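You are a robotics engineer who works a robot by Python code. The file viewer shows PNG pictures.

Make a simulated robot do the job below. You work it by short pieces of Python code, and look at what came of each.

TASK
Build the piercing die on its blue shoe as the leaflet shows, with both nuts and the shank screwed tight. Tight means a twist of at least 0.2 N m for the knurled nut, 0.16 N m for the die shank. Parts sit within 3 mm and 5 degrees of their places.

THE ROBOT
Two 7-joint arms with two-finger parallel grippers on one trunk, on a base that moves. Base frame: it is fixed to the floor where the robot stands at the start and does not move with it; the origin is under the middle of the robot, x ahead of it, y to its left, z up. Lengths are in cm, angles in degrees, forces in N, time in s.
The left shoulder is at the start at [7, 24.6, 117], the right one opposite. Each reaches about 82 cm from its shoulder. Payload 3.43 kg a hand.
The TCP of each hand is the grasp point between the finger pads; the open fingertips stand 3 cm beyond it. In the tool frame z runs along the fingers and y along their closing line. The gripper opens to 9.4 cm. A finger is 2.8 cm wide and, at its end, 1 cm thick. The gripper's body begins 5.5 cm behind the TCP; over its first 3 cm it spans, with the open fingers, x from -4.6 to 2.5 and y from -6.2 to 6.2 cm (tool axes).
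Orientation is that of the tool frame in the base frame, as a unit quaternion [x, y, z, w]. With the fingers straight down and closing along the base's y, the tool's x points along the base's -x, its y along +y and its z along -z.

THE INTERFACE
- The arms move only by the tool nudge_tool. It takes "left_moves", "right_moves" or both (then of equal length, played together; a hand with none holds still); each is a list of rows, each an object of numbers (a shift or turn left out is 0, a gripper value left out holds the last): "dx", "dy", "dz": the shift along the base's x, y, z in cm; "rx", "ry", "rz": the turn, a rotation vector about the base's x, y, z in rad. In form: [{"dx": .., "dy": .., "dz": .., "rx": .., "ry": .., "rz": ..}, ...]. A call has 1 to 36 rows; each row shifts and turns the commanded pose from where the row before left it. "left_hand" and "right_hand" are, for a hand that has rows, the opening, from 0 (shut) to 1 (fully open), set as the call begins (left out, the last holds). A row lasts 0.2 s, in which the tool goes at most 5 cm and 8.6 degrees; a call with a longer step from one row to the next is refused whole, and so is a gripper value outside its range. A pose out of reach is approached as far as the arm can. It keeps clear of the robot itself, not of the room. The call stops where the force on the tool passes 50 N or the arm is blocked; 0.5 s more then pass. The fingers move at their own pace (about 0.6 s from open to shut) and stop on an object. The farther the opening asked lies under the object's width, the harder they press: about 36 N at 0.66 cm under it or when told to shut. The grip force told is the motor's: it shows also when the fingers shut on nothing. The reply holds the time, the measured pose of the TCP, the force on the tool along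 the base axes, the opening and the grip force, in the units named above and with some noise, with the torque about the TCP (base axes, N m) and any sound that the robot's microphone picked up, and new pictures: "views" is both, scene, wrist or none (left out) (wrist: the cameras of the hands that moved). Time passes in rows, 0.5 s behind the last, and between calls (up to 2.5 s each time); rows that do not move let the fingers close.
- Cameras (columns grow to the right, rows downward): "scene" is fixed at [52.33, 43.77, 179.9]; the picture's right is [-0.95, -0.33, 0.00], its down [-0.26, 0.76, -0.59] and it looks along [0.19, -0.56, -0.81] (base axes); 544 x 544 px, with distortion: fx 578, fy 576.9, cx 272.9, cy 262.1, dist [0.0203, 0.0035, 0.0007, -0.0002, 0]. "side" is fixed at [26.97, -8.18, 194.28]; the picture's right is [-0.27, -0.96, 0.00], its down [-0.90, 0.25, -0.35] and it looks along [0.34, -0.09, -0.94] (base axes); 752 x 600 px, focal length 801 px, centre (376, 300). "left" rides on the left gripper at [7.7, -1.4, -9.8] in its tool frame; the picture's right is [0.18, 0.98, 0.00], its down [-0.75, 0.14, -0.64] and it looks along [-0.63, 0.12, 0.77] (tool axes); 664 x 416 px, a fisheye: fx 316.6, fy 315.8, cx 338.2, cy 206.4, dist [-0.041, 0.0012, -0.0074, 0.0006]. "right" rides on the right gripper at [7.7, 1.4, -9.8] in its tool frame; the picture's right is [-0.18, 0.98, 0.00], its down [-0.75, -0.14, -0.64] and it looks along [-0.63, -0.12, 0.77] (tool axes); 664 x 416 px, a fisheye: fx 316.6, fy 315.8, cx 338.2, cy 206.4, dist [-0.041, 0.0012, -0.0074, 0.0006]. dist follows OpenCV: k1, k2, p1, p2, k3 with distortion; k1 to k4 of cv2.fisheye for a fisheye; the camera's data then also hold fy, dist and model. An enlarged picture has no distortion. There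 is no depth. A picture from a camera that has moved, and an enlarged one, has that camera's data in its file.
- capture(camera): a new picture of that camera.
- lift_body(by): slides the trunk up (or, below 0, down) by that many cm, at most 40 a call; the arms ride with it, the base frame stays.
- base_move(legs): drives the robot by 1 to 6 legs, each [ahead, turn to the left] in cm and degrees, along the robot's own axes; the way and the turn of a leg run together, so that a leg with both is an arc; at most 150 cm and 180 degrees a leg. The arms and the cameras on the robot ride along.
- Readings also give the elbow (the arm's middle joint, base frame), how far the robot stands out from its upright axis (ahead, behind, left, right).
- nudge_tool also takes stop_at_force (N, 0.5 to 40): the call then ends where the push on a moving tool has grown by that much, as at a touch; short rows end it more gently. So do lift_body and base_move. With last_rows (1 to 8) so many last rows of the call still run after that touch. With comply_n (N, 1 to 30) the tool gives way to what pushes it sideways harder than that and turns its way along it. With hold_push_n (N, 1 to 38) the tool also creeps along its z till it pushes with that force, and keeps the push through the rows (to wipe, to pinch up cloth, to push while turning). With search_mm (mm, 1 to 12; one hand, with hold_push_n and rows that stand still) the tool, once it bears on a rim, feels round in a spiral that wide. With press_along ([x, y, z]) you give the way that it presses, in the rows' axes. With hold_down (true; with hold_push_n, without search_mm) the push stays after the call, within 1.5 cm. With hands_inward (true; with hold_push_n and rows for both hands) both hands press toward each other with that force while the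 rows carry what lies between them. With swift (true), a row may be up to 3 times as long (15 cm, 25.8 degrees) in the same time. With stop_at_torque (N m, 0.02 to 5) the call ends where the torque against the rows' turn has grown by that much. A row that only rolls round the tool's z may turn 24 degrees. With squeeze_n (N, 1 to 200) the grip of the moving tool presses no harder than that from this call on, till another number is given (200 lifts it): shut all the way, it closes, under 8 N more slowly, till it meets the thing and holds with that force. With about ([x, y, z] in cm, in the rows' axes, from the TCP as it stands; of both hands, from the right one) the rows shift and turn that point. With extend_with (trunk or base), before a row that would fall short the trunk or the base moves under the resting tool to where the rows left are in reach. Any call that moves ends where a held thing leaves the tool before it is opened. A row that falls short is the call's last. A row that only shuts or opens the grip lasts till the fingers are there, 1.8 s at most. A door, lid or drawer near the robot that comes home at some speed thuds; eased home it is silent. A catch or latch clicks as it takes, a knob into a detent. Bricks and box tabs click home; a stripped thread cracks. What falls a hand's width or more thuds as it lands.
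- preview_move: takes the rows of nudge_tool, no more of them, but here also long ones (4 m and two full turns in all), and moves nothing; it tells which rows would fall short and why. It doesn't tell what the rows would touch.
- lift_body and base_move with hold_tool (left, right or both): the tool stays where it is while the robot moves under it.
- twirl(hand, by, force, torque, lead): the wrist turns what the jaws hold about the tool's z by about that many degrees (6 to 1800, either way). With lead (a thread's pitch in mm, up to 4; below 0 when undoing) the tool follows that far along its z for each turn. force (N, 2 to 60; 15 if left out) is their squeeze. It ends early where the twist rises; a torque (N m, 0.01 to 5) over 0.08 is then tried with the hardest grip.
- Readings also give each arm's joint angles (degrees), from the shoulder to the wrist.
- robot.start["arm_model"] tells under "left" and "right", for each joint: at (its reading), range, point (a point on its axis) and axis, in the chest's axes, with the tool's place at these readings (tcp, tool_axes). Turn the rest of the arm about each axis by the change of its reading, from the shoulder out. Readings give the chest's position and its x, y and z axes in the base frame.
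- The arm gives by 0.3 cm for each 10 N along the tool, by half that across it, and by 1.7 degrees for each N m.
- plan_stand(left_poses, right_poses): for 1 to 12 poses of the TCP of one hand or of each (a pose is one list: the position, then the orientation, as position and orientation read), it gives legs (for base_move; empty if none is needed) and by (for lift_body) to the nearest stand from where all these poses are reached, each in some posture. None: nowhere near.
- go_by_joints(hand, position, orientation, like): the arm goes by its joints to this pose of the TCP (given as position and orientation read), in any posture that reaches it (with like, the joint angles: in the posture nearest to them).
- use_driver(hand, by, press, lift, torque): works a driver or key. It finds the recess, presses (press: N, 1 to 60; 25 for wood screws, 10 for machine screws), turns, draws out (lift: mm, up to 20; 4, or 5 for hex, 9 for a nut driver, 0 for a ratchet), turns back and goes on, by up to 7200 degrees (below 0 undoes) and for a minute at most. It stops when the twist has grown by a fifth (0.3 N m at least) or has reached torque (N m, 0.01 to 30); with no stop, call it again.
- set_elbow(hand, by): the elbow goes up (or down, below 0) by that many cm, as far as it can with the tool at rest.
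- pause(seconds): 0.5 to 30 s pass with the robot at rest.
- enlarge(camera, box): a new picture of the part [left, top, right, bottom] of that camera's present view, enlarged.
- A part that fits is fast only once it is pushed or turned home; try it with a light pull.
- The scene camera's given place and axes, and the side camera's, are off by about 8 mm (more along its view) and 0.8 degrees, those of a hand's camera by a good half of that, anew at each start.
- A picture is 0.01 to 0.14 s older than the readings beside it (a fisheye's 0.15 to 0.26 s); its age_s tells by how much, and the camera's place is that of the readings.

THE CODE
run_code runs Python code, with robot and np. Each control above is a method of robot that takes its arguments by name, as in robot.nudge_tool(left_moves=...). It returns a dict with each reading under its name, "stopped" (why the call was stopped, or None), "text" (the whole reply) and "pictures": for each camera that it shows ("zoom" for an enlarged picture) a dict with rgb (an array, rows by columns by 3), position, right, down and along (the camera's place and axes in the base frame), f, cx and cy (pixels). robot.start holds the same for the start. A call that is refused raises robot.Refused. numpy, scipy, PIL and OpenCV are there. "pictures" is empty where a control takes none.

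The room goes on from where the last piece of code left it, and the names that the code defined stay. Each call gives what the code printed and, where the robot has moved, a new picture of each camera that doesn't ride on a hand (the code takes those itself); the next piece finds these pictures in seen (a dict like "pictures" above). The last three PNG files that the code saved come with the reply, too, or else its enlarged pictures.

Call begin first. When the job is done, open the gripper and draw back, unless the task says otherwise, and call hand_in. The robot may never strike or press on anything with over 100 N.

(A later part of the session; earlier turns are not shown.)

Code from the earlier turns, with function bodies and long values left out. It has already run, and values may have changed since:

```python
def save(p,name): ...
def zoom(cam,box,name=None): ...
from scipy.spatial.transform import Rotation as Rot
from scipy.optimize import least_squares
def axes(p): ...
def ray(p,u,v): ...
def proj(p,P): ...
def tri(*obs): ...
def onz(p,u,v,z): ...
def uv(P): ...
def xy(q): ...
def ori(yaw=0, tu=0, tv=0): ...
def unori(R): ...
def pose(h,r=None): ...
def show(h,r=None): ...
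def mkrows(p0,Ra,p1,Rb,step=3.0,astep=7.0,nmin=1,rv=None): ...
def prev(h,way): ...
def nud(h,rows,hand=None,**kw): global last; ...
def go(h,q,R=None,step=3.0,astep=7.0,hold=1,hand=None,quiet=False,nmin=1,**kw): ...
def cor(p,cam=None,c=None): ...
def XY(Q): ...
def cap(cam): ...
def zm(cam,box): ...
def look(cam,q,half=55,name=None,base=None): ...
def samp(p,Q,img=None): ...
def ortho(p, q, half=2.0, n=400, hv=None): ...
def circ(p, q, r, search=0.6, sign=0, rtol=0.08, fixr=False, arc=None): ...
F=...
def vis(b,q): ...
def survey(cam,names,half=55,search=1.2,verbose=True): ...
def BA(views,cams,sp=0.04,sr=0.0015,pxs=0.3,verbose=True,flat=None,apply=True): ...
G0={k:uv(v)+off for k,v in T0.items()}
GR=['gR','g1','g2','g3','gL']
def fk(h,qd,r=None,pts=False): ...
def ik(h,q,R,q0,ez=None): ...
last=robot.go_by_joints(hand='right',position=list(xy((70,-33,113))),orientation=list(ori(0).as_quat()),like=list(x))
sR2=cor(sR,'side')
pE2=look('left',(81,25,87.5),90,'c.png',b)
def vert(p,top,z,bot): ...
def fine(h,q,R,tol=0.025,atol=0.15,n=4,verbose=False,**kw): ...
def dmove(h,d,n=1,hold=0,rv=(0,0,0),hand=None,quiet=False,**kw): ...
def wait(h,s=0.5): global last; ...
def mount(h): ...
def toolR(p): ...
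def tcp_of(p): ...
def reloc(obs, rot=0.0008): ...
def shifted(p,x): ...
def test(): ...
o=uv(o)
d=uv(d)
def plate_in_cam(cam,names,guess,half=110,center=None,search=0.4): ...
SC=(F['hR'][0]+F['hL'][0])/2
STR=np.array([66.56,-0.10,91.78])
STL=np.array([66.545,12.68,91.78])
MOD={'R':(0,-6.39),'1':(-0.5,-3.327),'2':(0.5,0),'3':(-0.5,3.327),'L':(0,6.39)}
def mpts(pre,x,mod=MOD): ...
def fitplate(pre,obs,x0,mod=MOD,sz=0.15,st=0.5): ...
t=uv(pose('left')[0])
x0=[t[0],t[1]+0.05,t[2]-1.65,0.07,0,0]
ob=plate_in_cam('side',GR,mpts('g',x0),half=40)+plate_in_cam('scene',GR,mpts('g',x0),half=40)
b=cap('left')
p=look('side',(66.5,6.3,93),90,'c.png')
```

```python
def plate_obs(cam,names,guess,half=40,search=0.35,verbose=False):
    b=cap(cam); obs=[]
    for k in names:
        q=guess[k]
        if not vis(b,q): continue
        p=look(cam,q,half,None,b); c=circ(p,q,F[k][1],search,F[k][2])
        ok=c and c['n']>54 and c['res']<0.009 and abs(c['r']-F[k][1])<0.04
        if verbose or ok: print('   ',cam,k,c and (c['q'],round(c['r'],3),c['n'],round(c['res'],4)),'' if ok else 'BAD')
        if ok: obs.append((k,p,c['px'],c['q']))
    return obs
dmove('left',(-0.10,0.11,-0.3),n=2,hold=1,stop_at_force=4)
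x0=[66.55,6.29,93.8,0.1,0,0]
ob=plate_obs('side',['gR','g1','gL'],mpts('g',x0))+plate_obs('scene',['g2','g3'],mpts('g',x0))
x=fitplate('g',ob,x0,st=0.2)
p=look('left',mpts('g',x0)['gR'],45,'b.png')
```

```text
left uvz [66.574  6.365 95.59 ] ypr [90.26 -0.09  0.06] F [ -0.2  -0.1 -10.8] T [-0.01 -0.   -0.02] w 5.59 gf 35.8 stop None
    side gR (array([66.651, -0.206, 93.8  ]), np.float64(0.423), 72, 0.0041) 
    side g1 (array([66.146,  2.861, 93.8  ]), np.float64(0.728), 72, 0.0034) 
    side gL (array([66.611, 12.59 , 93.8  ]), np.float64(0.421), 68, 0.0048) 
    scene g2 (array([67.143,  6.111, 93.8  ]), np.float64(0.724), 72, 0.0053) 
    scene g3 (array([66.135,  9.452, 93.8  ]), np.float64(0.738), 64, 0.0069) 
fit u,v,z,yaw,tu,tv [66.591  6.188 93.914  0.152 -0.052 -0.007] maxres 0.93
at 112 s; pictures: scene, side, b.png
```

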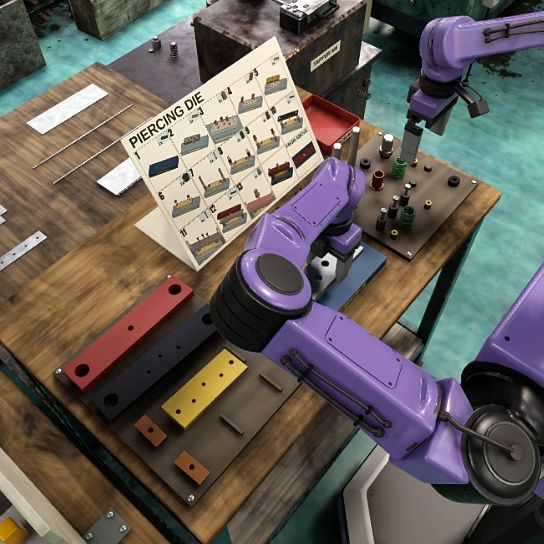

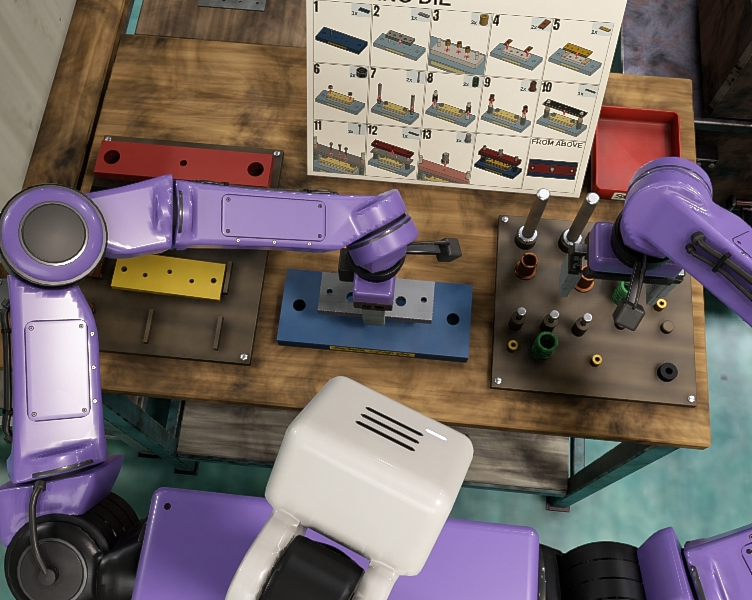

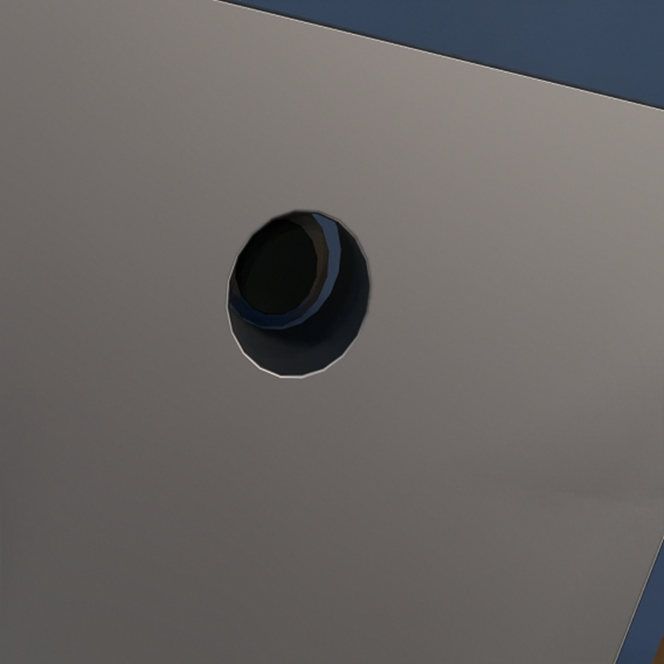

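```python
dmove('left',(-0.03,0.08,-0.25),n=1,quiet=True)
r=dmove('left',(0,0,-1.2),n=8,hold=2,stop_at_force=6)
print(r['text'])
```

```text
left uvz [66.549  6.291 94.1  ] ypr [90.26 -0.09  0.06] F [ -0.5   0.5 -10. ] T [-0.04 -0.01 -0.02] w 5.59 gf 35.5 stop None
time: 115.1
left_position: [64.32, -18.2, 94.1]
left_orientation: [-0.567, 0.824, 0.0, -0.001]
left_contact_force: [-0.3, 0.7, -10.0]
left_mean force: [-0.41, 0.3, -10.08]
left_wrist_torque: [-0.04, 0.01, -0.02]
left_width: 5.59
left_finger_force: 35.5
left_joint angles: [112.2, 15.4, 61.2, 101.0, 87.1, 76.6, -35.0]
left_elbow: [65.8, 12.91, 126.33]
right_position: [53.72, -44.47, 106.95]
right_orientation: [0.183, 0.983, 0.0, 0.0]
right_contact_force: [0.3, 0.0, -0.4]
right_mean force: [0.02, -0.19, 0.31]
right_wrist_torque: [0.01, 0.01, 0.03]
right_width: 9.38
right_finger_force: 0.1
right_joint angles: [147.0, 59.1, 40.5, 116.3, -35.7, -98.2, 73.0]
right_elbow: [21.67, -54.19, 129.62]
left joints allow a turn about the tool's z of: [130.0, -210.0]
trunk travel left (down, up): [-75.0, 9.0]
robot x, y, heading: [22.95, -2.37, -21.6]
stands out: [50.3, 27.2, 36.5, 56.4]
chest position: [22.86, -2.56, 116.93]
chest axes: [[0.93, -0.3676, -0.0011], [0.3676, 0.93, 0.0001], [0.0009, -0.0005, 1.0]]
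at 115 s; pictures: scene, side
```

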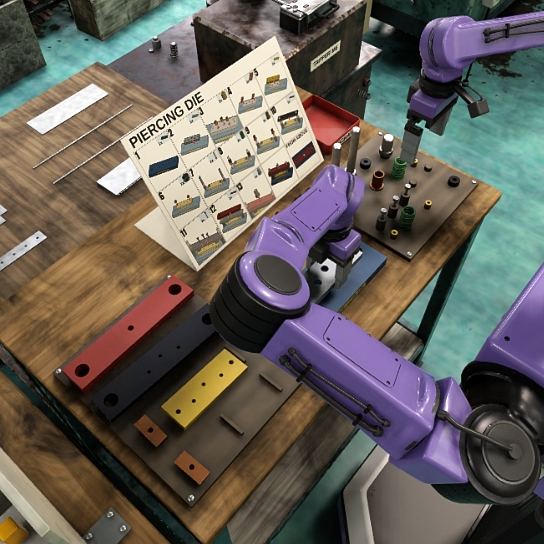

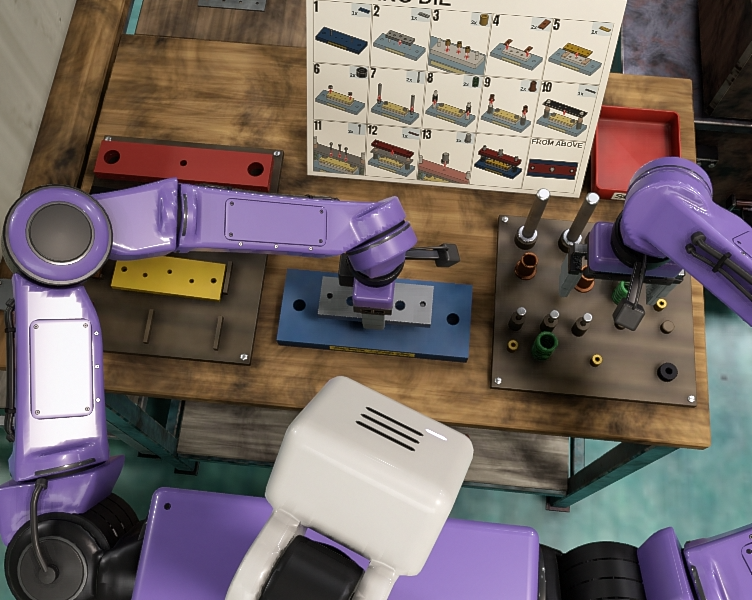

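```python
r=dmove('left',(0,0,-2.9),n=10,stop_at_force=9)
if not r['stopped']: r=dmove('left',(0,0,-0.8),n=10,hold=2,stop_at_force=9)
wait('left')
```

```text
left uvz [66.495  6.292 91.16 ] ypr [90.26 -0.09  0.06] F [-0.9  1.9 -9.5] T [ 0.08  0.02 -0.02] w 5.59 gf 36.2 stop None
  >> stopped in row 11 (left hand): the force on the tool changed by as much as was asked; the commanded pose now lies on the row's line, as far along as the tool got
left uvz [66.63   6.302 90.82 ] ypr [90.26 -0.09  0.06] F [-0.4 -1.1 -7. ] T [ 0.25 -0.    0.02] w 5.59 gf 36.1 stop stopped in row 11 (left hand): the force on the tool changed by as much as was asked; the commanded pose now lies on the row's line, as far along as the tool got
left uvz [66.63   6.302 90.82 ] ypr [90.26 -0.09  0.06] F [-0.8  0.2 -7.9] T [-0.06  0.03 -0.03] w 5.59 gf 35.9 stop None
at 121 s; pictures: scene, side
```

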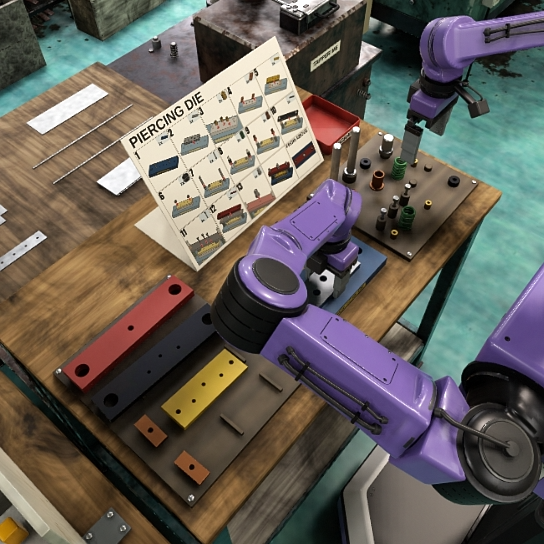

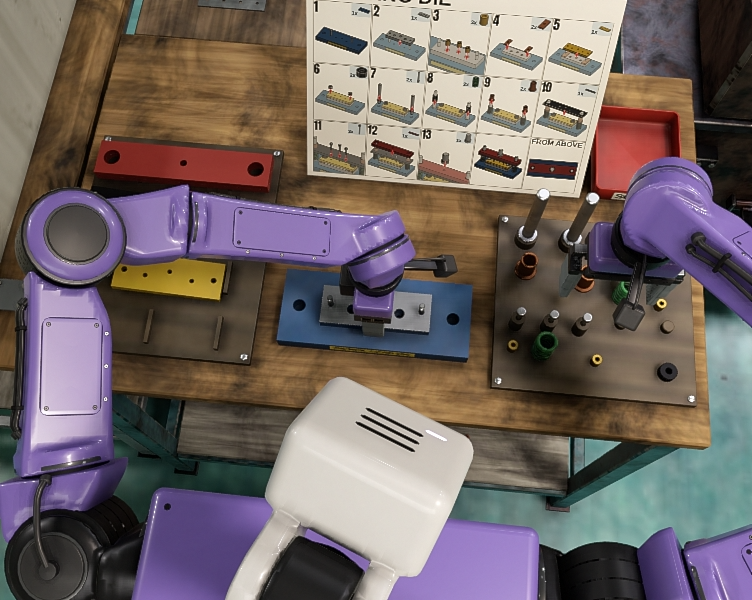

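```python
dmove('left',(0,0,-0.1),quiet=True)
nud('left',[{}]*3,hand=7.0/9.4); show('left')
dmove('left',(0,0,7),n=4,hold=2)
x0=[66.55,6.29,89.14,0.07,0,0]
ob=plate_obs('side',['g1','g3'],mpts('g',x0))
go('left',(68,30,104),ori(80))
ob=plate_obs('side',['g1','g2','g3'],mpts('g',x0))+plate_obs('scene',['g1','g2','g3'],mpts('g',x0))
xg=fitplate('g',ob,x0,st=0.1)
p=look('side',(66.5,6.3,89),90,'c.png')
```

```text
left uvz [66.645  6.318 90.8  ] ypr [90.26 -0.09  0.06] F [-1.1  0.8 -0.2] T [0.01 0.01 0.  ] w 6.98 gf 0.0 stop None
left uvz [66.578  6.271 97.54 ] ypr [90.26 -0.09  0.06] F [-0.8 -0.2  0. ] T [-0.02 -0.02  0.  ] w 6.98 gf 0.1 stop None
    side g1 (array([66.082,  2.963, 89.14 ]), np.float64(0.723), 72, 0.0031) 
    side g3 (array([66.071,  9.62 , 89.14 ]), np.float64(0.723), 72, 0.0025) 
left uvz [ 67.865  30.109 104.18 ] ypr [80.18  0.    0.  ] F [ 0.1 -0.5 -0.3] T [0.01 0.03 0.01] w 6.98 gf 0.0 stop None
    side g1 (array([66.082,  2.963, 89.14 ]), np.float64(0.723), 72, 0.0028) 
    side g2 (array([67.077,  6.292, 89.14 ]), np.float64(0.724), 72, 0.0033) 
    side g3 (array([66.071,  9.62 , 89.14 ]), np.float64(0.723), 72, 0.0026) 
    scene g1 (array([66.078,  2.968, 89.14 ]), np.float64(0.719), 72, 0.0072) 
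    scene g2 (array([67.083,  6.292, 89.14 ]), np.float64(0.717), 72, 0.0055) 
    scene g3 (array([66.083,  9.62 , 89.14 ]), np.float64(0.715), 72, 0.0058) 
fit u,v,z,yaw,tu,tv [66.58   6.292 89.136  0.052  0.    -0.002] maxres 0.54
at 128 s; pictures: scene, side, c.png
```

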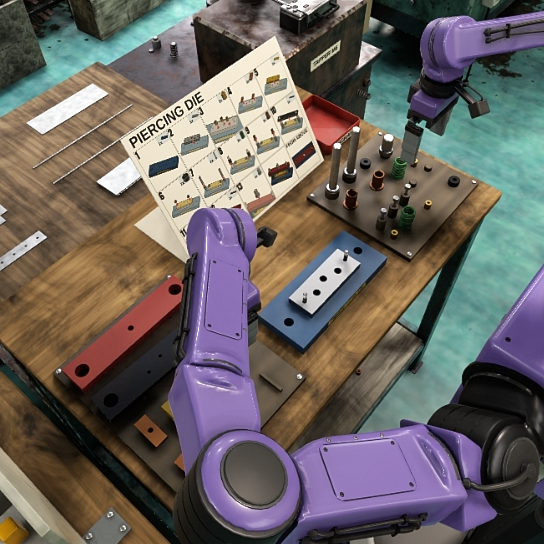

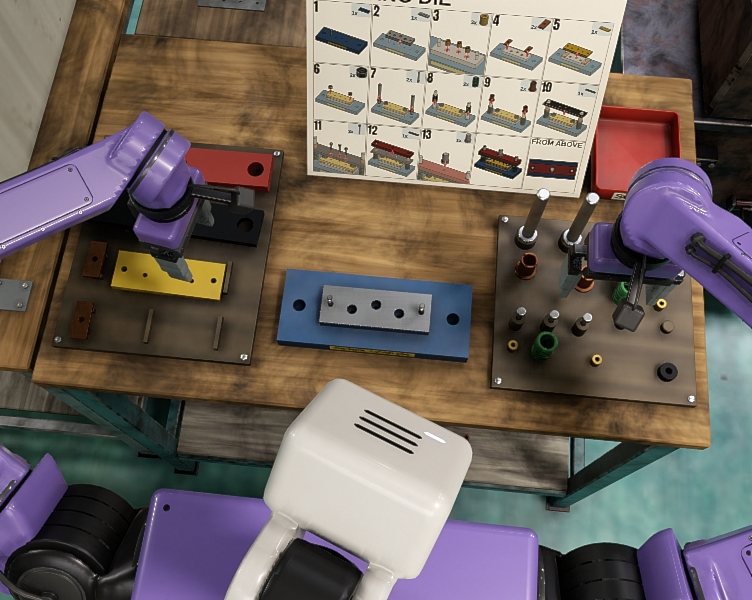

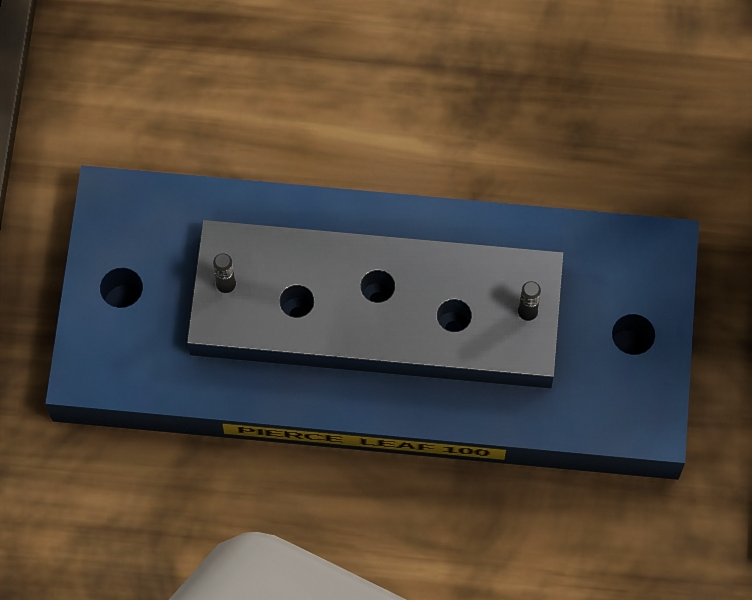

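```python
def toolray(p,u,v):
    t,Rt=tcp_of(p); o,d=ray(p,u,v); return Rt.inv().apply(o-t),Rt.inv().apply(d)
def ontool(p,u,v,ax,val):
    o,d=toolray(p,u,v); return o+d*(val-o[ax])/d[ax]
for px in [(568,222),(520,217),(500,228),(463,287),(415,291),(370,355),(250,497),(228,495),(160,578),(350,510),(530,300)]:
    print(px,ontool(pE2,*px,0,1.4))
F.update({'b1':[G0['btn1'],0.7,0],'b2':[G0['btn2'],0.7,0],'b3':[G0['btn3'],0.7,0]})
for k in('b1','b2','b3'):
    F[k][0][2]=87.85
    for cam in ('side','scene','right'):
        p=look(cam,F[k][0],35)
        print(k,cam,[(c['q'],round(c['r'],3),c['n'],round(c['res'],4)) for c in (circ(p,F[k][0],0.7,0.3,0),circ(p,F[k][0],0.31,0.3,1)) if c])
p=look('scene',uv(pose('right')[0]),35,'a.png')
p=look('side',uv(pose('right')[0]),70,'b.png')
p=look('scene',F['b1'][0],30,'c.png')
```

```text
(568, 222) [ 1.4   -4.772  2.858]
(520, 217) [ 1.4   -5.573  2.737]
(500, 228) [ 1.4   -5.747  2.215]
(463, 287) [ 1.4   -5.635  0.202]
(415, 291) [ 1.4   -6.202 -0.107]
(370, 355) [ 1.4   -6.099 -1.742]
(250, 497) [ 1.4   -6.115 -4.332]
(228, 495) [ 1.4   -6.319 -4.341]
(160, 578) [ 1.4   -6.287 -5.403]
(350, 510) [ 1.4   -5.139 -4.34 ]
(530, 300) [ 1.4   -4.635  0.137]
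b1 side [(array([ 63.465, -13.304,  87.85 ]), np.float64(0.697), 69, 0.0055), (array([ 63.51 , -13.303,  87.85 ]), np.float64(0.333), 65, 0.0051)]
b1 scene [(array([ 63.483, -13.251,  87.85 ]), np.float64(0.705), 59, 0.0107), (array([ 63.475, -13.246,  87.85 ]), np.float64(0.294), 69, 0.0065)]
b1 right [(array([ 63.576, -13.41 ,  87.85 ]), np.float64(0.693), 72, 0.0057), (array([ 63.575, -13.4  ,  87.85 ]), np.float64(0.302), 62, 0.0027)]
b2 side [(array([ 62.507, -25.001,  87.85 ]), np.float64(0.688), 72, 0.005), (array([ 62.513, -25.001,  87.85 ]), np.float64(0.306), 69, 0.0072)]
b2 scene [(array([ 62.52 , -24.926,  87.85 ]), np.float64(0.696), 67, 0.013), (array([ 62.509, -24.927,  87.85 ]), np.float64(0.291), 71, 0.0083)]
b2 right [(array([ 62.618, -25.101,  87.85 ]), np.float64(0.662), 66, 0.0016), (array([ 62.611, -25.096,  87.85 ]), np.float64(0.3), 69, 0.0024)]
b3 side [(array([ 71.773, -34.16 ,  87.85 ]), np.float64(0.663), 59, 0.0029), (array([ 71.753, -34.177,  87.85 ]), np.float64(0.322), 66, 0.0106)]
b3 scene [(array([ 71.725, -34.058,  87.85 ]), np.float64(0.673), 48, 0.0161), (array([ 71.731, -34.134,  87.85 ]), np.float64(0.298), 47, 0.01)]
b3 right [(array([ 71.866, -34.254,  87.85 ]), np.float64(0.665), 65, 0.0023), (array([ 71.839, -34.233,  87.85 ]), np.float64(0.303), 66, 0.0046)]
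at 128 s; pictures: a.png, b.png, c.png
```

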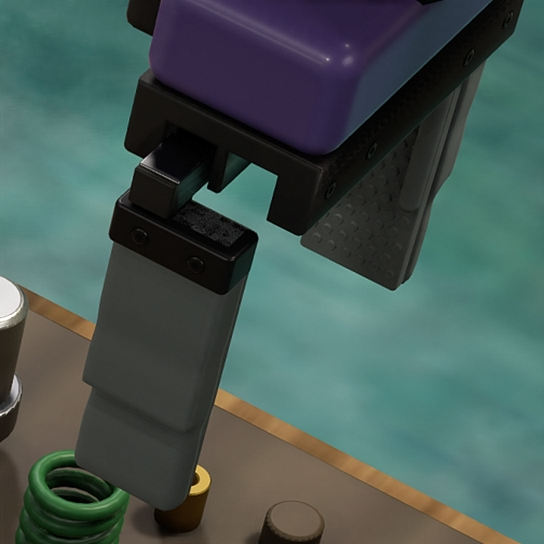

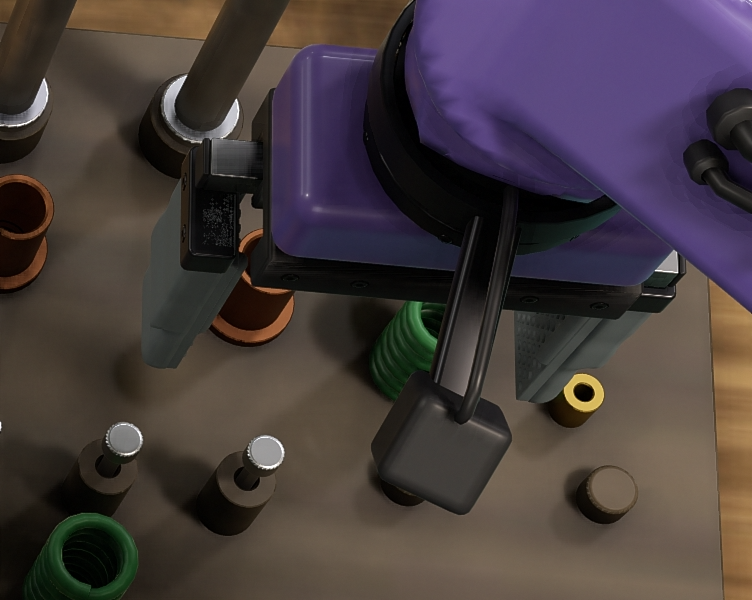

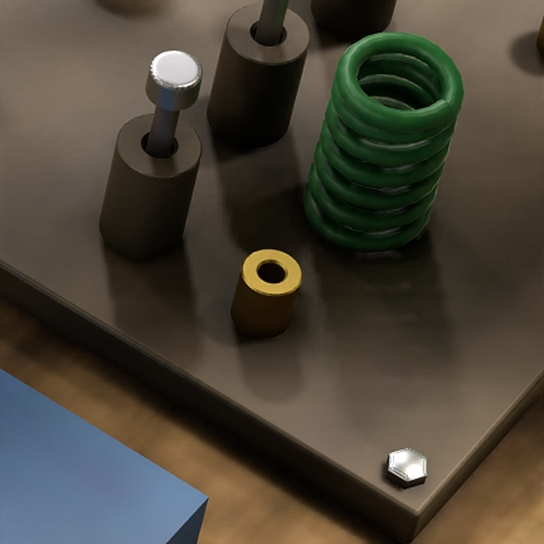

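```python
OBS={'pil1':[(80.49,-14.57,0.95,100.8),(80.49,-14.57,1.65,89.2)],'pil2':[(80.53,-21.12,0.95,100.8),(80.53,-21.12,1.65,89.2)],
'shank':[(78.6,-32.6,1.2,91.9),(78.6,-32.6,1.65,88.6)],'nut1':[(80.31,-26.87,1.25,87.6)],'nut2':[(61.89,-34.89,1.25,87.6)],
'bush1':[(75.78,-14.89,1.2,90.2),(75.78,-14.89,1.5,86.7)],'bush2':[(74.53,-23.19,1.2,90.2),(74.53,-23.19,1.5,86.7)],
'spr1':[(72.82,-28.95,1.6,91.4)],'spr2':[(63.39,-17.39,1.6,91.4)],
'b1':[(63.47,-13.29,0.7,87.9)],'b2':[(62.51,-24.97,0.7,87.9)],'b3':[(71.77,-34.16,0.7,87.9)]}
for i,k in enumerate(('pun1','pun2','pun3')):
    OBS[k]=[(G0[k][0],G0[k][1],0.56,91.8)]; OBS['hold%d'%i]=[(G0[k][0],G0[k][1],0.95,89.6)]
for i,px in enumerate([(443,368),(558,378)]):
    q=uv(onz(sR2,*px,87.2)); OBS['plug%d'%i]=[(q[0],q[1],0.9,87.3)]; print(q)
def clear(q,yaw,w,skip=(),obs=None):
    a=np.radians(yaw); ex=-np.array([np.cos(a),np.sin(a)]); ey=np.array([-np.sin(a),np.cos(a)])
    boxes=[]
    for s in(1,-1):
        boxes+=[((-1.4,1.4),sorted((s*w/2,s*(w/2+1.0))),q[2]-3),((-1.5,1.5),sorted((s*w/2,s*(w/2+1.6))),q[2]-0.2)]
    boxes+=[((-4.6,2.5),(-6.2,6.2),q[2]+5.4),((-5.5,4.5),(-6.2,6.2),q[2]+8.4),((5.5,10.2),(-3.5,3.5),q[2]+8.4)]
    best=(99,None)
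    for k,L in (obs or OBS).items():
        if k in skip: continue
        for u_,v_,r_,zt in L:
            d=np.array([u_-q[0],v_-q[1]]); x,y=d@ex,d@ey
            for bx,by,zb in boxes:
                dd=np.hypot(max(bx[0]-x,0,x-bx[1]),max(by[0]-y,0,y-by[1]))-r_
                dd=max(dd,zb-zt)
                if dd<best[0]: best=(round(float(dd),2),k)
    return best
for k in('b1','b2','b3'):
    q=list(OBS[k][0][:2])+[90.0]; print(k,[(y,clear(q,y,2.2,[k])) for y in range(-60,91,15)])
```

```text
[ 68.587 -28.643  87.2  ]
[ 68.622 -35.128  87.2  ]
b1 [(-60, (0.14, 'pun1')), (-45, (-0.23, 'spr2')), (-30, (-0.59, 'spr2')), (-15, (-0.32, 'spr2')), (0, (-0.2, 'spr2')), (15, (-0.36, 'spr2')), (30, (-0.58, 'spr2')), (45, (-0.14, 'spr2')), (60, (0.08, 'pun1')), (75, (0.2, 'hold0')), (90, (0.2, 'hold0'))]
b2 [(-60, (1.47, 'hold2')), (-45, (1.22, 'hold2')), (-30, (1.11, 'hold2')), (-15, (1.48, 'hold2')), (0, (2.13, 'hold2')), (15, (2.57, 'hold2')), (30, (2.76, 'hold2')), (45, (2.42, 'hold2')), (60, (1.84, 'hold2')), (75, (1.27, 'hold2')), (90, (1.1, 'hold2'))]
b3 [(-60, (0.21, 'plug1')), (-45, (-0.08, 'plug1')), (-30, (-0.0, 'plug1')), (-15, (0.49, 'plug1')), (0, (0.85, 'plug1')), (15, (0.63, 'spr1')), (30, (0.79, 'spr1')), (45, (0.61, 'plug1')), (60, (0.12, 'plug1')), (75, (-0.13, 'plug1')), (90, (0.15, 'plug1'))]
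at 128 s; pictures: none, as the robot has not moved
```

```python
EST={h:uv(pose(h)[0]) for h in('left','right')}; ESTR={h:pose(h)[1] for h in EST}
def nud(h,rows,hand=None,**kw):
    global last
    a={h+'_moves':rows}
    if hand is not None: a[h+'_hand']=float(hand)
    last=robot.nudge_tool(**a,**kw)
    t=last['text']; std=('time:','left_','right_','trunk','robot x','stands','chest')
    short=False
    for ln in t.split('\n'):
        if not ln.startswith(std) and 'joints allow' not in ln and ln.strip(): print('  >>',ln); short|='reach' in ln
    p,R=pose(h); m=uv(p)
    d=uv(np.array([[r.get(k,0) for k in('dx','dy','dz')] for r in rows]).sum(0))
    Rn=ESTR[h]
    for r in rows: Rn=Rot.from_rotvec([r.get(k,0) for k in('rx','ry','rz')])*Rn
    if last['stopped'] or short or any(k in kw for k in('hold_push_n','comply_n','about')): EST[h]=m; ESTR[h]=R
    else:
        pr=EST[h]+d; g=0.3 if np.linalg.norm(d)>0.05 else 0.0
        EST[h]=pr+g*(m-pr) if np.linalg.norm(m-pr)<0.5 else m
        e=(R*Rn.inv()).as_rotvec(); ESTR[h]=Rot.from_rotvec(g*e)*Rn if np.linalg.norm(e)<0.03 else R
    return last
def sync(h): EST[h]=uv(pose(h)[0]); ESTR[h]=pose(h)[1]
def go(h,q,R=None,step=3.0,astep=7.0,hold=1,hand=None,quiet=False,nmin=1,**kw):
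    p,Ra=xy(EST[h]),ESTR[h]
    if R is None: R=Ra
    rows=mkrows(p,Ra,xy(q),R,step,astep,nmin)+[{}]*hold
    while rows:
        r=nud(h,rows[:36],hand,**kw); rows=rows[36:]
        if r['stopped']: break
    if not quiet: show(h)
    return r
def fixpic(h,b=None):
    # camera picture whose place blends the camera reading, the TCP reading and dead reckoning
    b=b or cap(h); t,Rt=tcp_of(b); tt=(t+pose(h)[0]+xy(EST[h]))/3
    return b,np.r_[tt-t,0,0,0]
def see(h,q,r_,sign=0,search=0.5,half=45,name=None,arc=None,rtol=0.08):
    b,x=fixpic(h); p=shifted(look(h,q,half,name,b),x); c=circ(p,q,r_,search,sign,arc=arc,rtol=rtol); t,Rt=tcp_of(p)
    if c is None: print('   not found'); return None
    c['rel']=c['q']-uv(t); c['tool']=Rt.inv().apply(xy(c['q'])-t); c['p']=p; c['t']=uv(t)
    print('   seen',c['q'],'r',round(c['r'],3),'n',c['n'],'res',round(c['res'],4),'rel',c['rel'],'tool',c['tool'])
    return c
W=lambda w:w/9.4
q=np.array([62.51,-24.97,87.85])
go('right',(q[0],q[1],100),ori(0),hand=W(2.6)); print(last['right_joint angles'])
go('right',(q[0],q[1],93),ori(0),hold=2); print(last['right_joint angles'])
c=see('right',q,0.3,1,name='a.png'); save(cap('right'),'b.png')
```

```text
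right uvz [ 62.457 -24.942 100.01 ] ypr [-0.   -0.09 -0.13] F [ 0.2  0.2 -0.2] T [0.01 0.   0.  ] w 2.55 gf 0.0 stop None
[147.6, 71.6, 31.8, 125.7, -49.8, -95.2, 72.8]
right uvz [ 62.625 -24.963  92.98 ] ypr [-0.   -0.23 -0.04] F [-0.1 -0.4  0.3] T [ 0.01 -0.02  0.  ] w 2.55 gf 0.1 stop None
[136.5, 69.9, 30.6, 124.7, -62.4, -83.0, 69.8]
   seen [ 62.468 -25.061  87.85 ] r 0.309 n 72 res 0.0066 rel [-0.088 -0.08  -5.106] tool [ 0.081 -0.062  5.107]
at 130 s; pictures: scene, side, a.png, b.png
```

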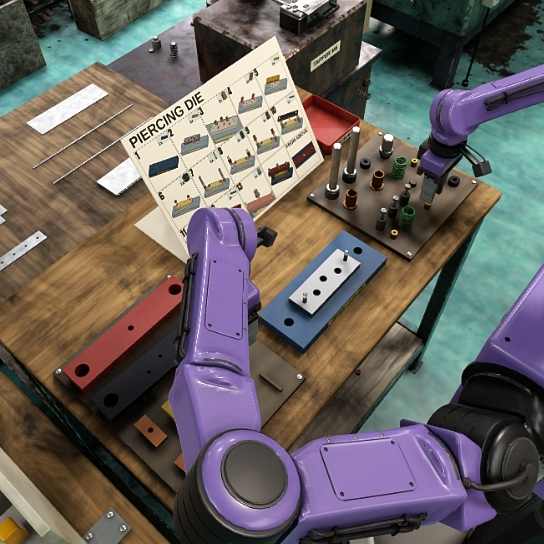

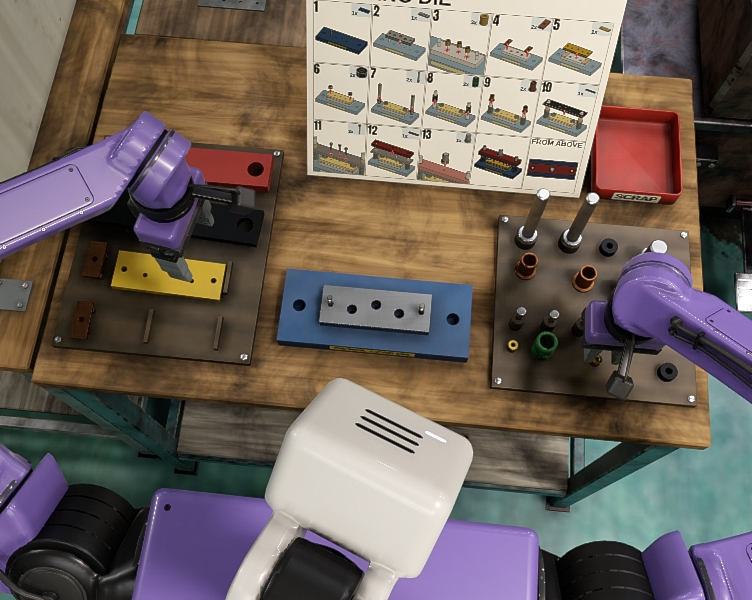

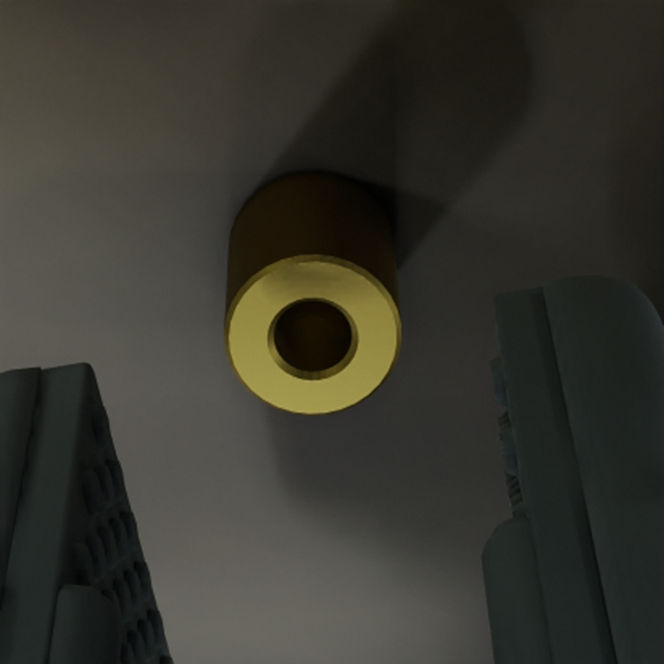

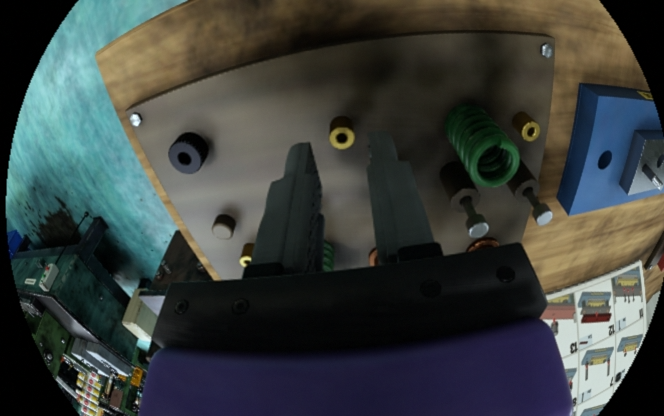

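```python
print(ontool(c['p'],90,362,0,1.4),ontool(c['p'],495,293,0,1.4))
dmove('right',(c['rel'][0],c['rel'][1],-2.95),n=5,hold=2,stop_at_force=5)
c=see('right',q,0.665,-1,name='a.png',rtol=0.03)
c2=circ(c['p'],c['q'],0.335,0,1,rtol=0.025); print(c2)
```

```text
[ 1.4   -1.349  2.72 ] [1.4   1.357 2.734]
right uvz [ 62.559 -24.902  89.91 ] ypr [-0.   -0.23 -0.04] F [ 0.2 -0.5 -0.3] T [-0.02 -0.01 -0.01] w 2.55 gf 0.1 stop None
   seen [ 62.443 -25.039  87.85 ] r 0.674 n 37 res 0.0031 rel [-0.044 -0.079 -2.134] tool [ 0.043 -0.075  2.134]
{'q': array([ 62.439, -25.041,  87.85 ]), 'r': np.float64(0.31807169169290095), 'res': 0.003695800734668908, 'n': 43, 'px': array([313.717, 329.236]), 'con': 0.2806888520717621}
at 132 s; pictures: scene, side, a.png
```

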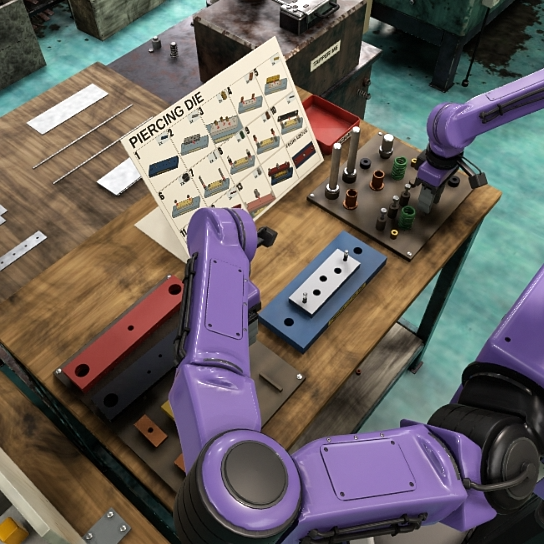

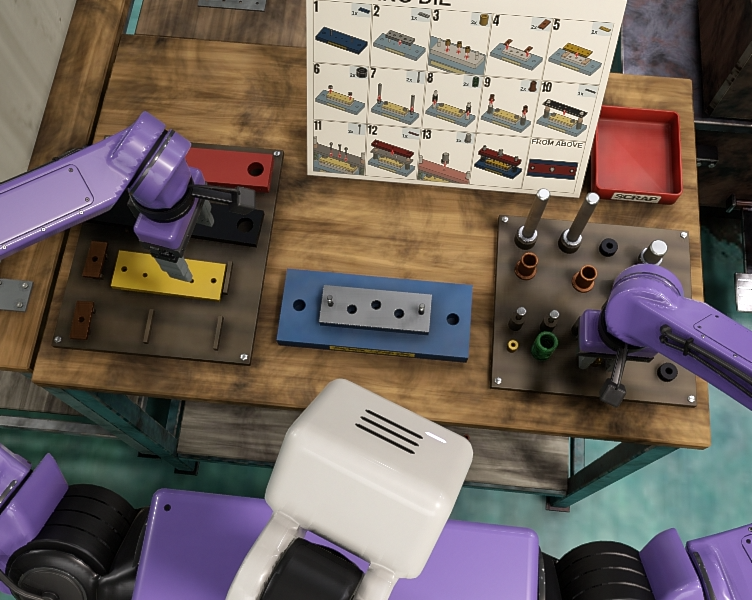

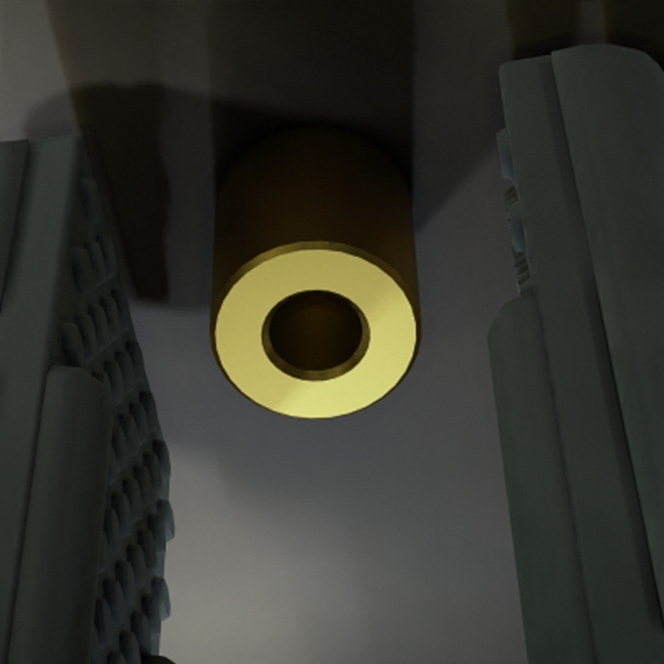

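```python
def grip(h,n=30):
    nud(h,[{}]*5,hand=0,squeeze_n=n); show(h)
def held(h,zt,r_,sign,name=None,rtol=0.05,search=0.25,half=45,arc=None,g=(0,0)):
    # circle of a held part at tool depth zt; returns its tool coordinates
    b=cap(h); t,Rt=tcp_of(b); q=uv(t+Rt.apply([g[0],g[1],zt])); p=look(h,q,half,name,b)
    c=circ(p,q,r_,search,sign,rtol=rtol,arc=arc)
    if c is None: print('   not found'); return None
    tl=ontool(p,*c['px'],2,zt); print('   held',tl,'r',round(c['r'],3),'n',c['n'],'res',round(c['res'],4)); return tl
grip('right')
held('right',2.134,0.325,1)
dmove('right',(0,0,6),n=4,hold=1)
H=held('right',2.134,0.325,1,name='a.png'); held('right',2.134,0.66,-1)
```

```text
right uvz [ 62.572 -24.908  89.88 ] ypr [-0.   -0.11 -0.02] F [-0.4  0.5  0.8] T [-0.01 -0.01  0.04] w 1.29 gf 25.4 stop None
   held [-0.002 -0.011  2.134] r 0.315 n 67 res 0.0051
right uvz [ 62.473 -25.011  96.01 ] ypr [-0.   -0.11 -0.02] F [-1.  -0.4  0.1] T [ 0.03  0.04 -0.01] w 1.29 gf 25.9 stop None
   held [-0.045 -0.022  2.134] r 0.352 n 68 res 0.0016
   held [-0.044 -0.015  2.134] r 0.658 n 47 res 0.0022
at 135 s; pictures: scene, side, a.png
```

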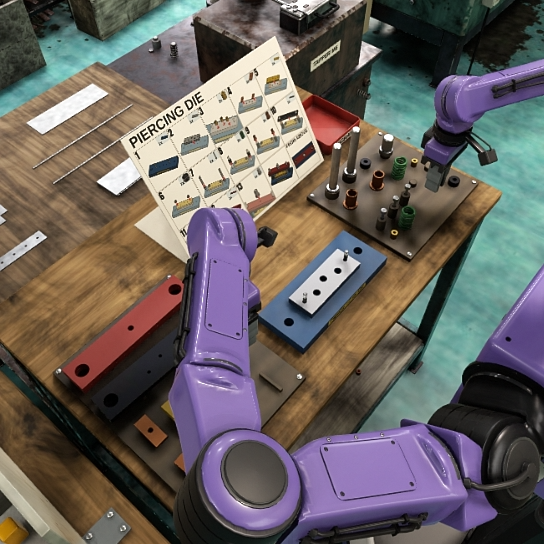

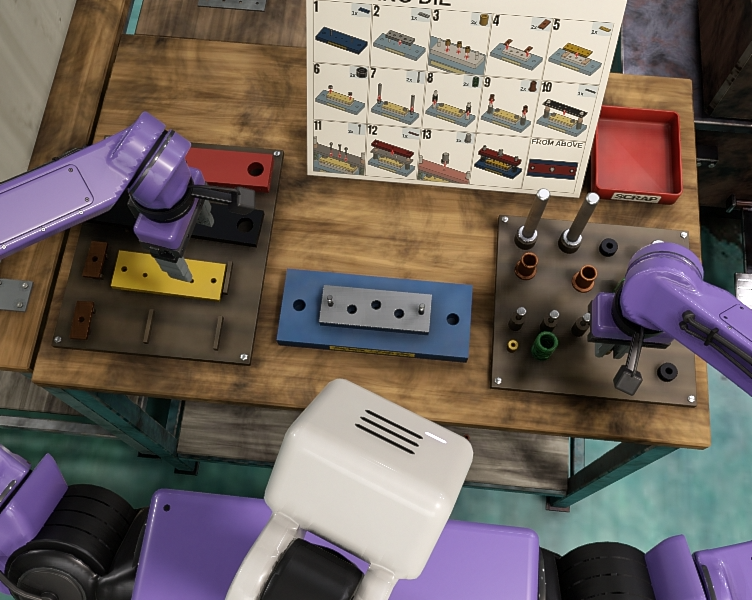

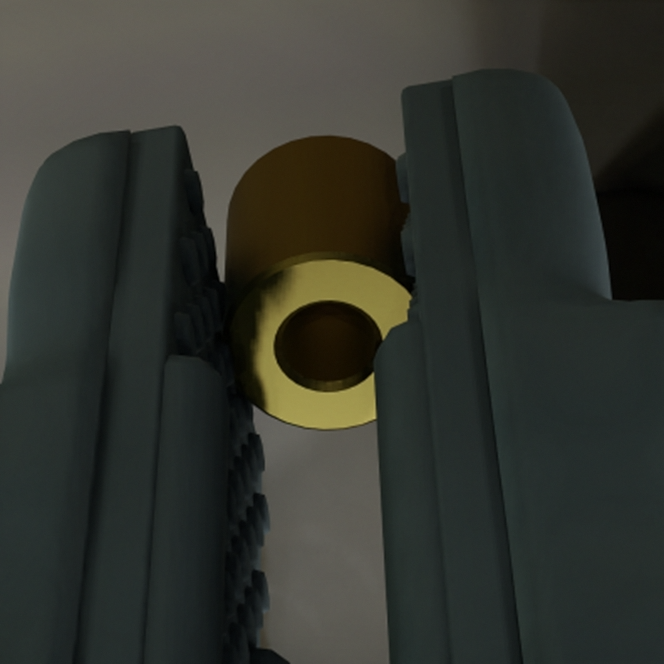

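```python
def rim(h,zt,r_,g=(0,0),span=(-55,55),rtol=0.12,half=45,name=None,p=None):
    # lower rim (camera side) of a held cylinder, fixed radius
    if p is None:
        b=cap(h); t,Rt=tcp_of(b); q=uv(t+Rt.apply([g[0],g[1],zt])); p=look(h,q,half,name,b)
    t,Rt=tcp_of(p); q=uv(t+Rt.apply([g[0],g[1],zt])); d=uv(p['position'])-q; a=np.degrees(np.arctan2(d[1],d[0]))
    c=circ(p,q,r_,0,0,rtol=rtol,fixr=True,arc=(a+span[0],a+span[1]))
    if c is None: print('   rim not found'); return None
    tl=ontool(p,*c['px'],2,zt); print('   rim',tl,'n',c['n'],'res',round(c['res'],4)); return tl
Hb=rim('right',2.134+1.56,0.7,span=(-45,70))
for k,qq in mpts('p',xg).items(): F[k]=[qq,0.73,0]
F['tR']=[STR,0.3,0]; F['tL']=[STL,0.3,0]
def locate(h,names,half=40,verbose=False,search=0.3):
    b,x0=fixpic(h); obs=[]; used=[]
    for k in names:
        q,r_,sg=F[k]
        if not vis(b,q): continue
        p=shifted(look(h,q,half,None,b),x0); c=circ(p,q,r_,search,sg,rtol=0.05)
        ok=c and c['n']>48 and c['res']<0.007 and abs(c['r']-r_)<0.025 and np.linalg.norm(c['q']-q)<0.3
        if verbose: print('   ',k,c and (c['q']-q,round(c['r'],3),c['n'],round(c['res'],4)),'' if ok else 'BAD')
        if ok: obs.append((p,c['px'],q)); used.append(k)
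    if not obs: print('   no features'); return None
    x,e=reloc(obs,rot=0.0015); p=shifted(obs[0][0],x); t,Rt=tcp_of(p)
    print('   located',uv(t),unori(Rt).round(2),used,'maxres',round(e,2),'shift',uv(x[:3])); return uv(t),Rt,x+x0
go('right',(62.5,-25,98),ori(0),quiet=True)
T=F['p2'][0]
go('right',(T[0],T[1],98),ori(0),quiet=True)
go('right',(T[0],T[1],94.4),ori(0),hold=2,stop_at_force=5)
L=locate('right',['hR','hL','p1','p2','p3','tR','tL'],verbose=True)
print(uv(xy(L[0])+L[1].apply(Hb))-T)
save(cap('right'),'a.png'); p=look('right',T,60,'b.png')
```

```text
rim [-0.059 -0.017  3.694] n 72 res 0.0009
right uvz [66.993  6.196 94.41 ] ypr [-0.12  0.09  0.13] F [-0.1  0.1  0.6] T [-0.03 -0.   -0.02] w 1.29 gf 25.9 stop None
    hR (array([-0.013, -0.106,  0.   ]), np.float64(0.916), 72, 0.003) 
    hL (array([-0.013, -0.015,  0.   ]), np.float64(0.917), 72, 0.0027) 
    p1 (array([-0.001, -0.072,  0.   ]), np.float64(0.739), 72, 0.0022) 
    p2 (array([-0.004, -0.059,  0.   ]), np.float64(0.736), 39, 0.0025) BAD
    p3 (array([-0.006, -0.04 ,  0.   ]), np.float64(0.737), 72, 0.0026) 
    tR (array([ 0.057, -0.148,  0.   ]), np.float64(0.307), 72, 0.0013) 
    tL (array([0.051, 0.017, 0.   ]), np.float64(0.3), 61, 0.0017) 
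   located [67.007  6.236 94.311] [-0.05  0.09 -0.3 ] ['hR', 'hL', 'p1', 'p3', 'tR', 'tL'] maxres 3.92 shift [-0.071  0.042 -0.153]
[ 0.005 -0.068  1.481]
at 140 s; pictures: scene, side, a.png, b.png
```

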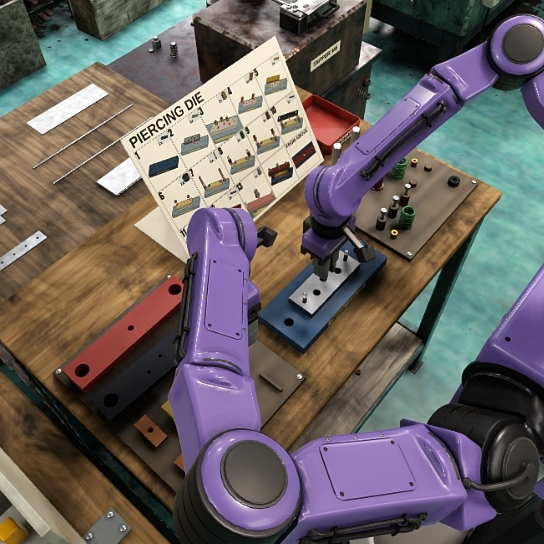

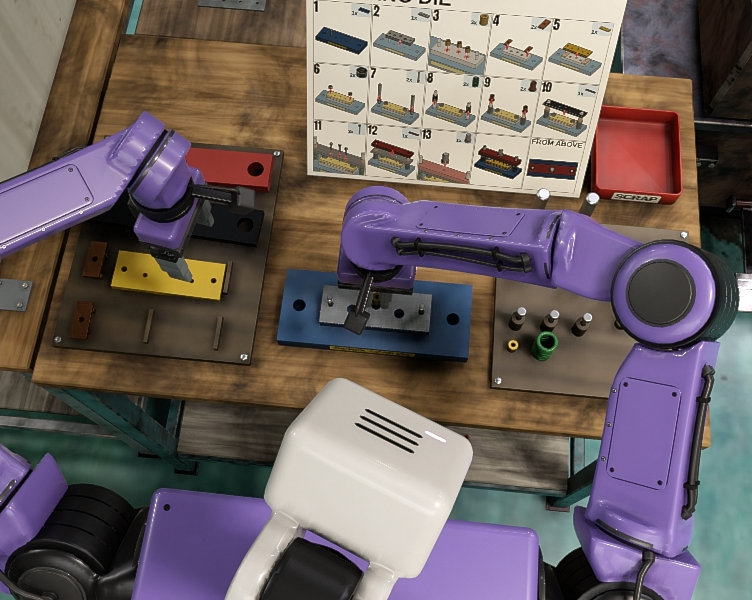

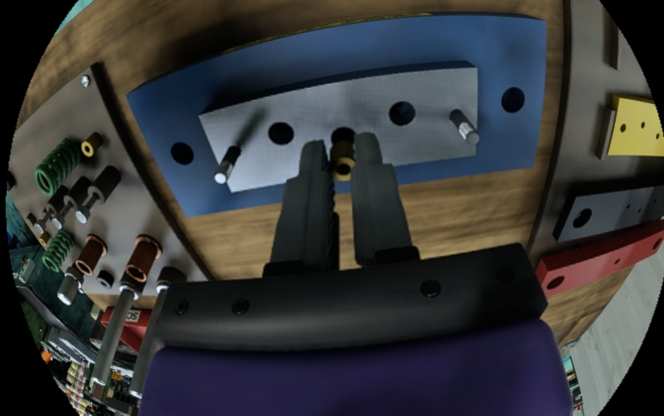

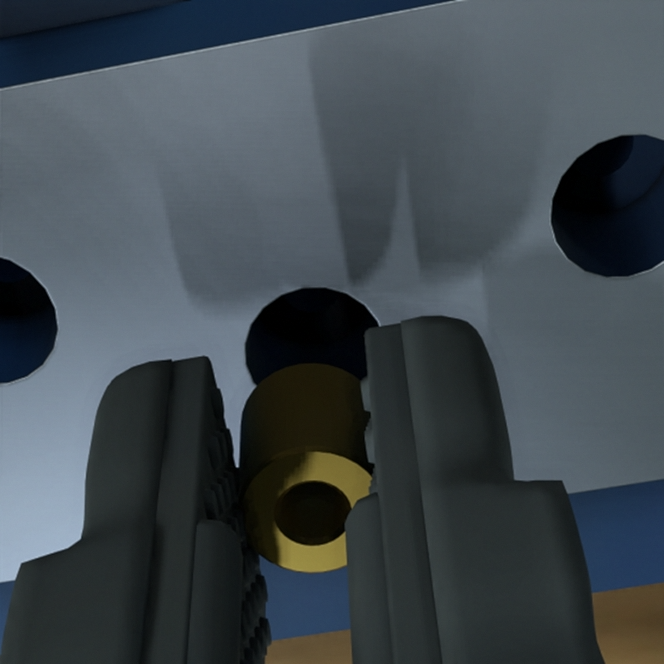

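```python
STR[2]=STL[2]=91.84
def align(h,Hb,T,heights,feats,L=None,gain=1.0,tol=0.035,extra=2):
    hs=list(heights); i=0
    while True:
        if L is None: L=locate(h,feats)
        e=uv(xy(L[0])+L[1].apply(Hb))-T; print('  offset',e)
        if i<len(hs): hz=hs[i]
        elif np.linalg.norm(e[:2])>tol and extra>0: hz=max(e[2]-0.06,0.08); extra-=1; gain=0.8
        else: return e
        r=dmove(h,(-gain*e[0],-gain*e[1],hz-e[2]),n=2,hold=1,quiet=True,stop_at_force=4); L=None; i+=1
        if r['stopped']: show(h); return None
e=align('right',Hb,T,[0.8,0.3],['hR','hL','p1','p3','tR'])
r=dmove('right',(-0.5*e[0],-0.5*e[1],-e[2]-0.55),n=8,hold=2,stop_at_force=4)
p=look('right',T,60,'b.png')
```

```text
located [67.033  6.238 94.326] [-0.08  0.1   0.01] ['hR', 'hL', 'p1', 'p3', 'tR'] maxres 1.68 shift [ 0.011  0.045 -0.094]
  offset [ 0.011 -0.065  1.496]
   located [67.039  6.248 93.826] [-0.1   0.09  0.08] ['hR', 'hL', 'p1', 'p3', 'tR'] maxres 1.47 shift [-0.025 -0.091  0.023]
  offset [ 0.012 -0.055  0.995]
   located [66.977  6.31  93.073] [-0.07  0.07  0.08] ['hR', 'hL', 'p1', 'p3', 'tR'] maxres 1.49 shift [-0.028  0.023  0.146]
  offset [-0.049  0.005  0.243]
   located [67.024  6.306 92.906] [-0.05  0.12  0.05] ['hR', 'hL', 'p1', 'p3', 'tR'] maxres 1.75 shift [0.007 0.007 0.016]
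  offset [-0.001  0.005  0.076]
right uvz [67.073  6.323 92.26 ] ypr [-0.12  0.09  0.13] F [ 0.8 -1.3 -0.6] T [-0.01  0.02  0.03] w 1.29 gf 25.9 stop None
at 145 s; pictures: scene, side, b.png
```

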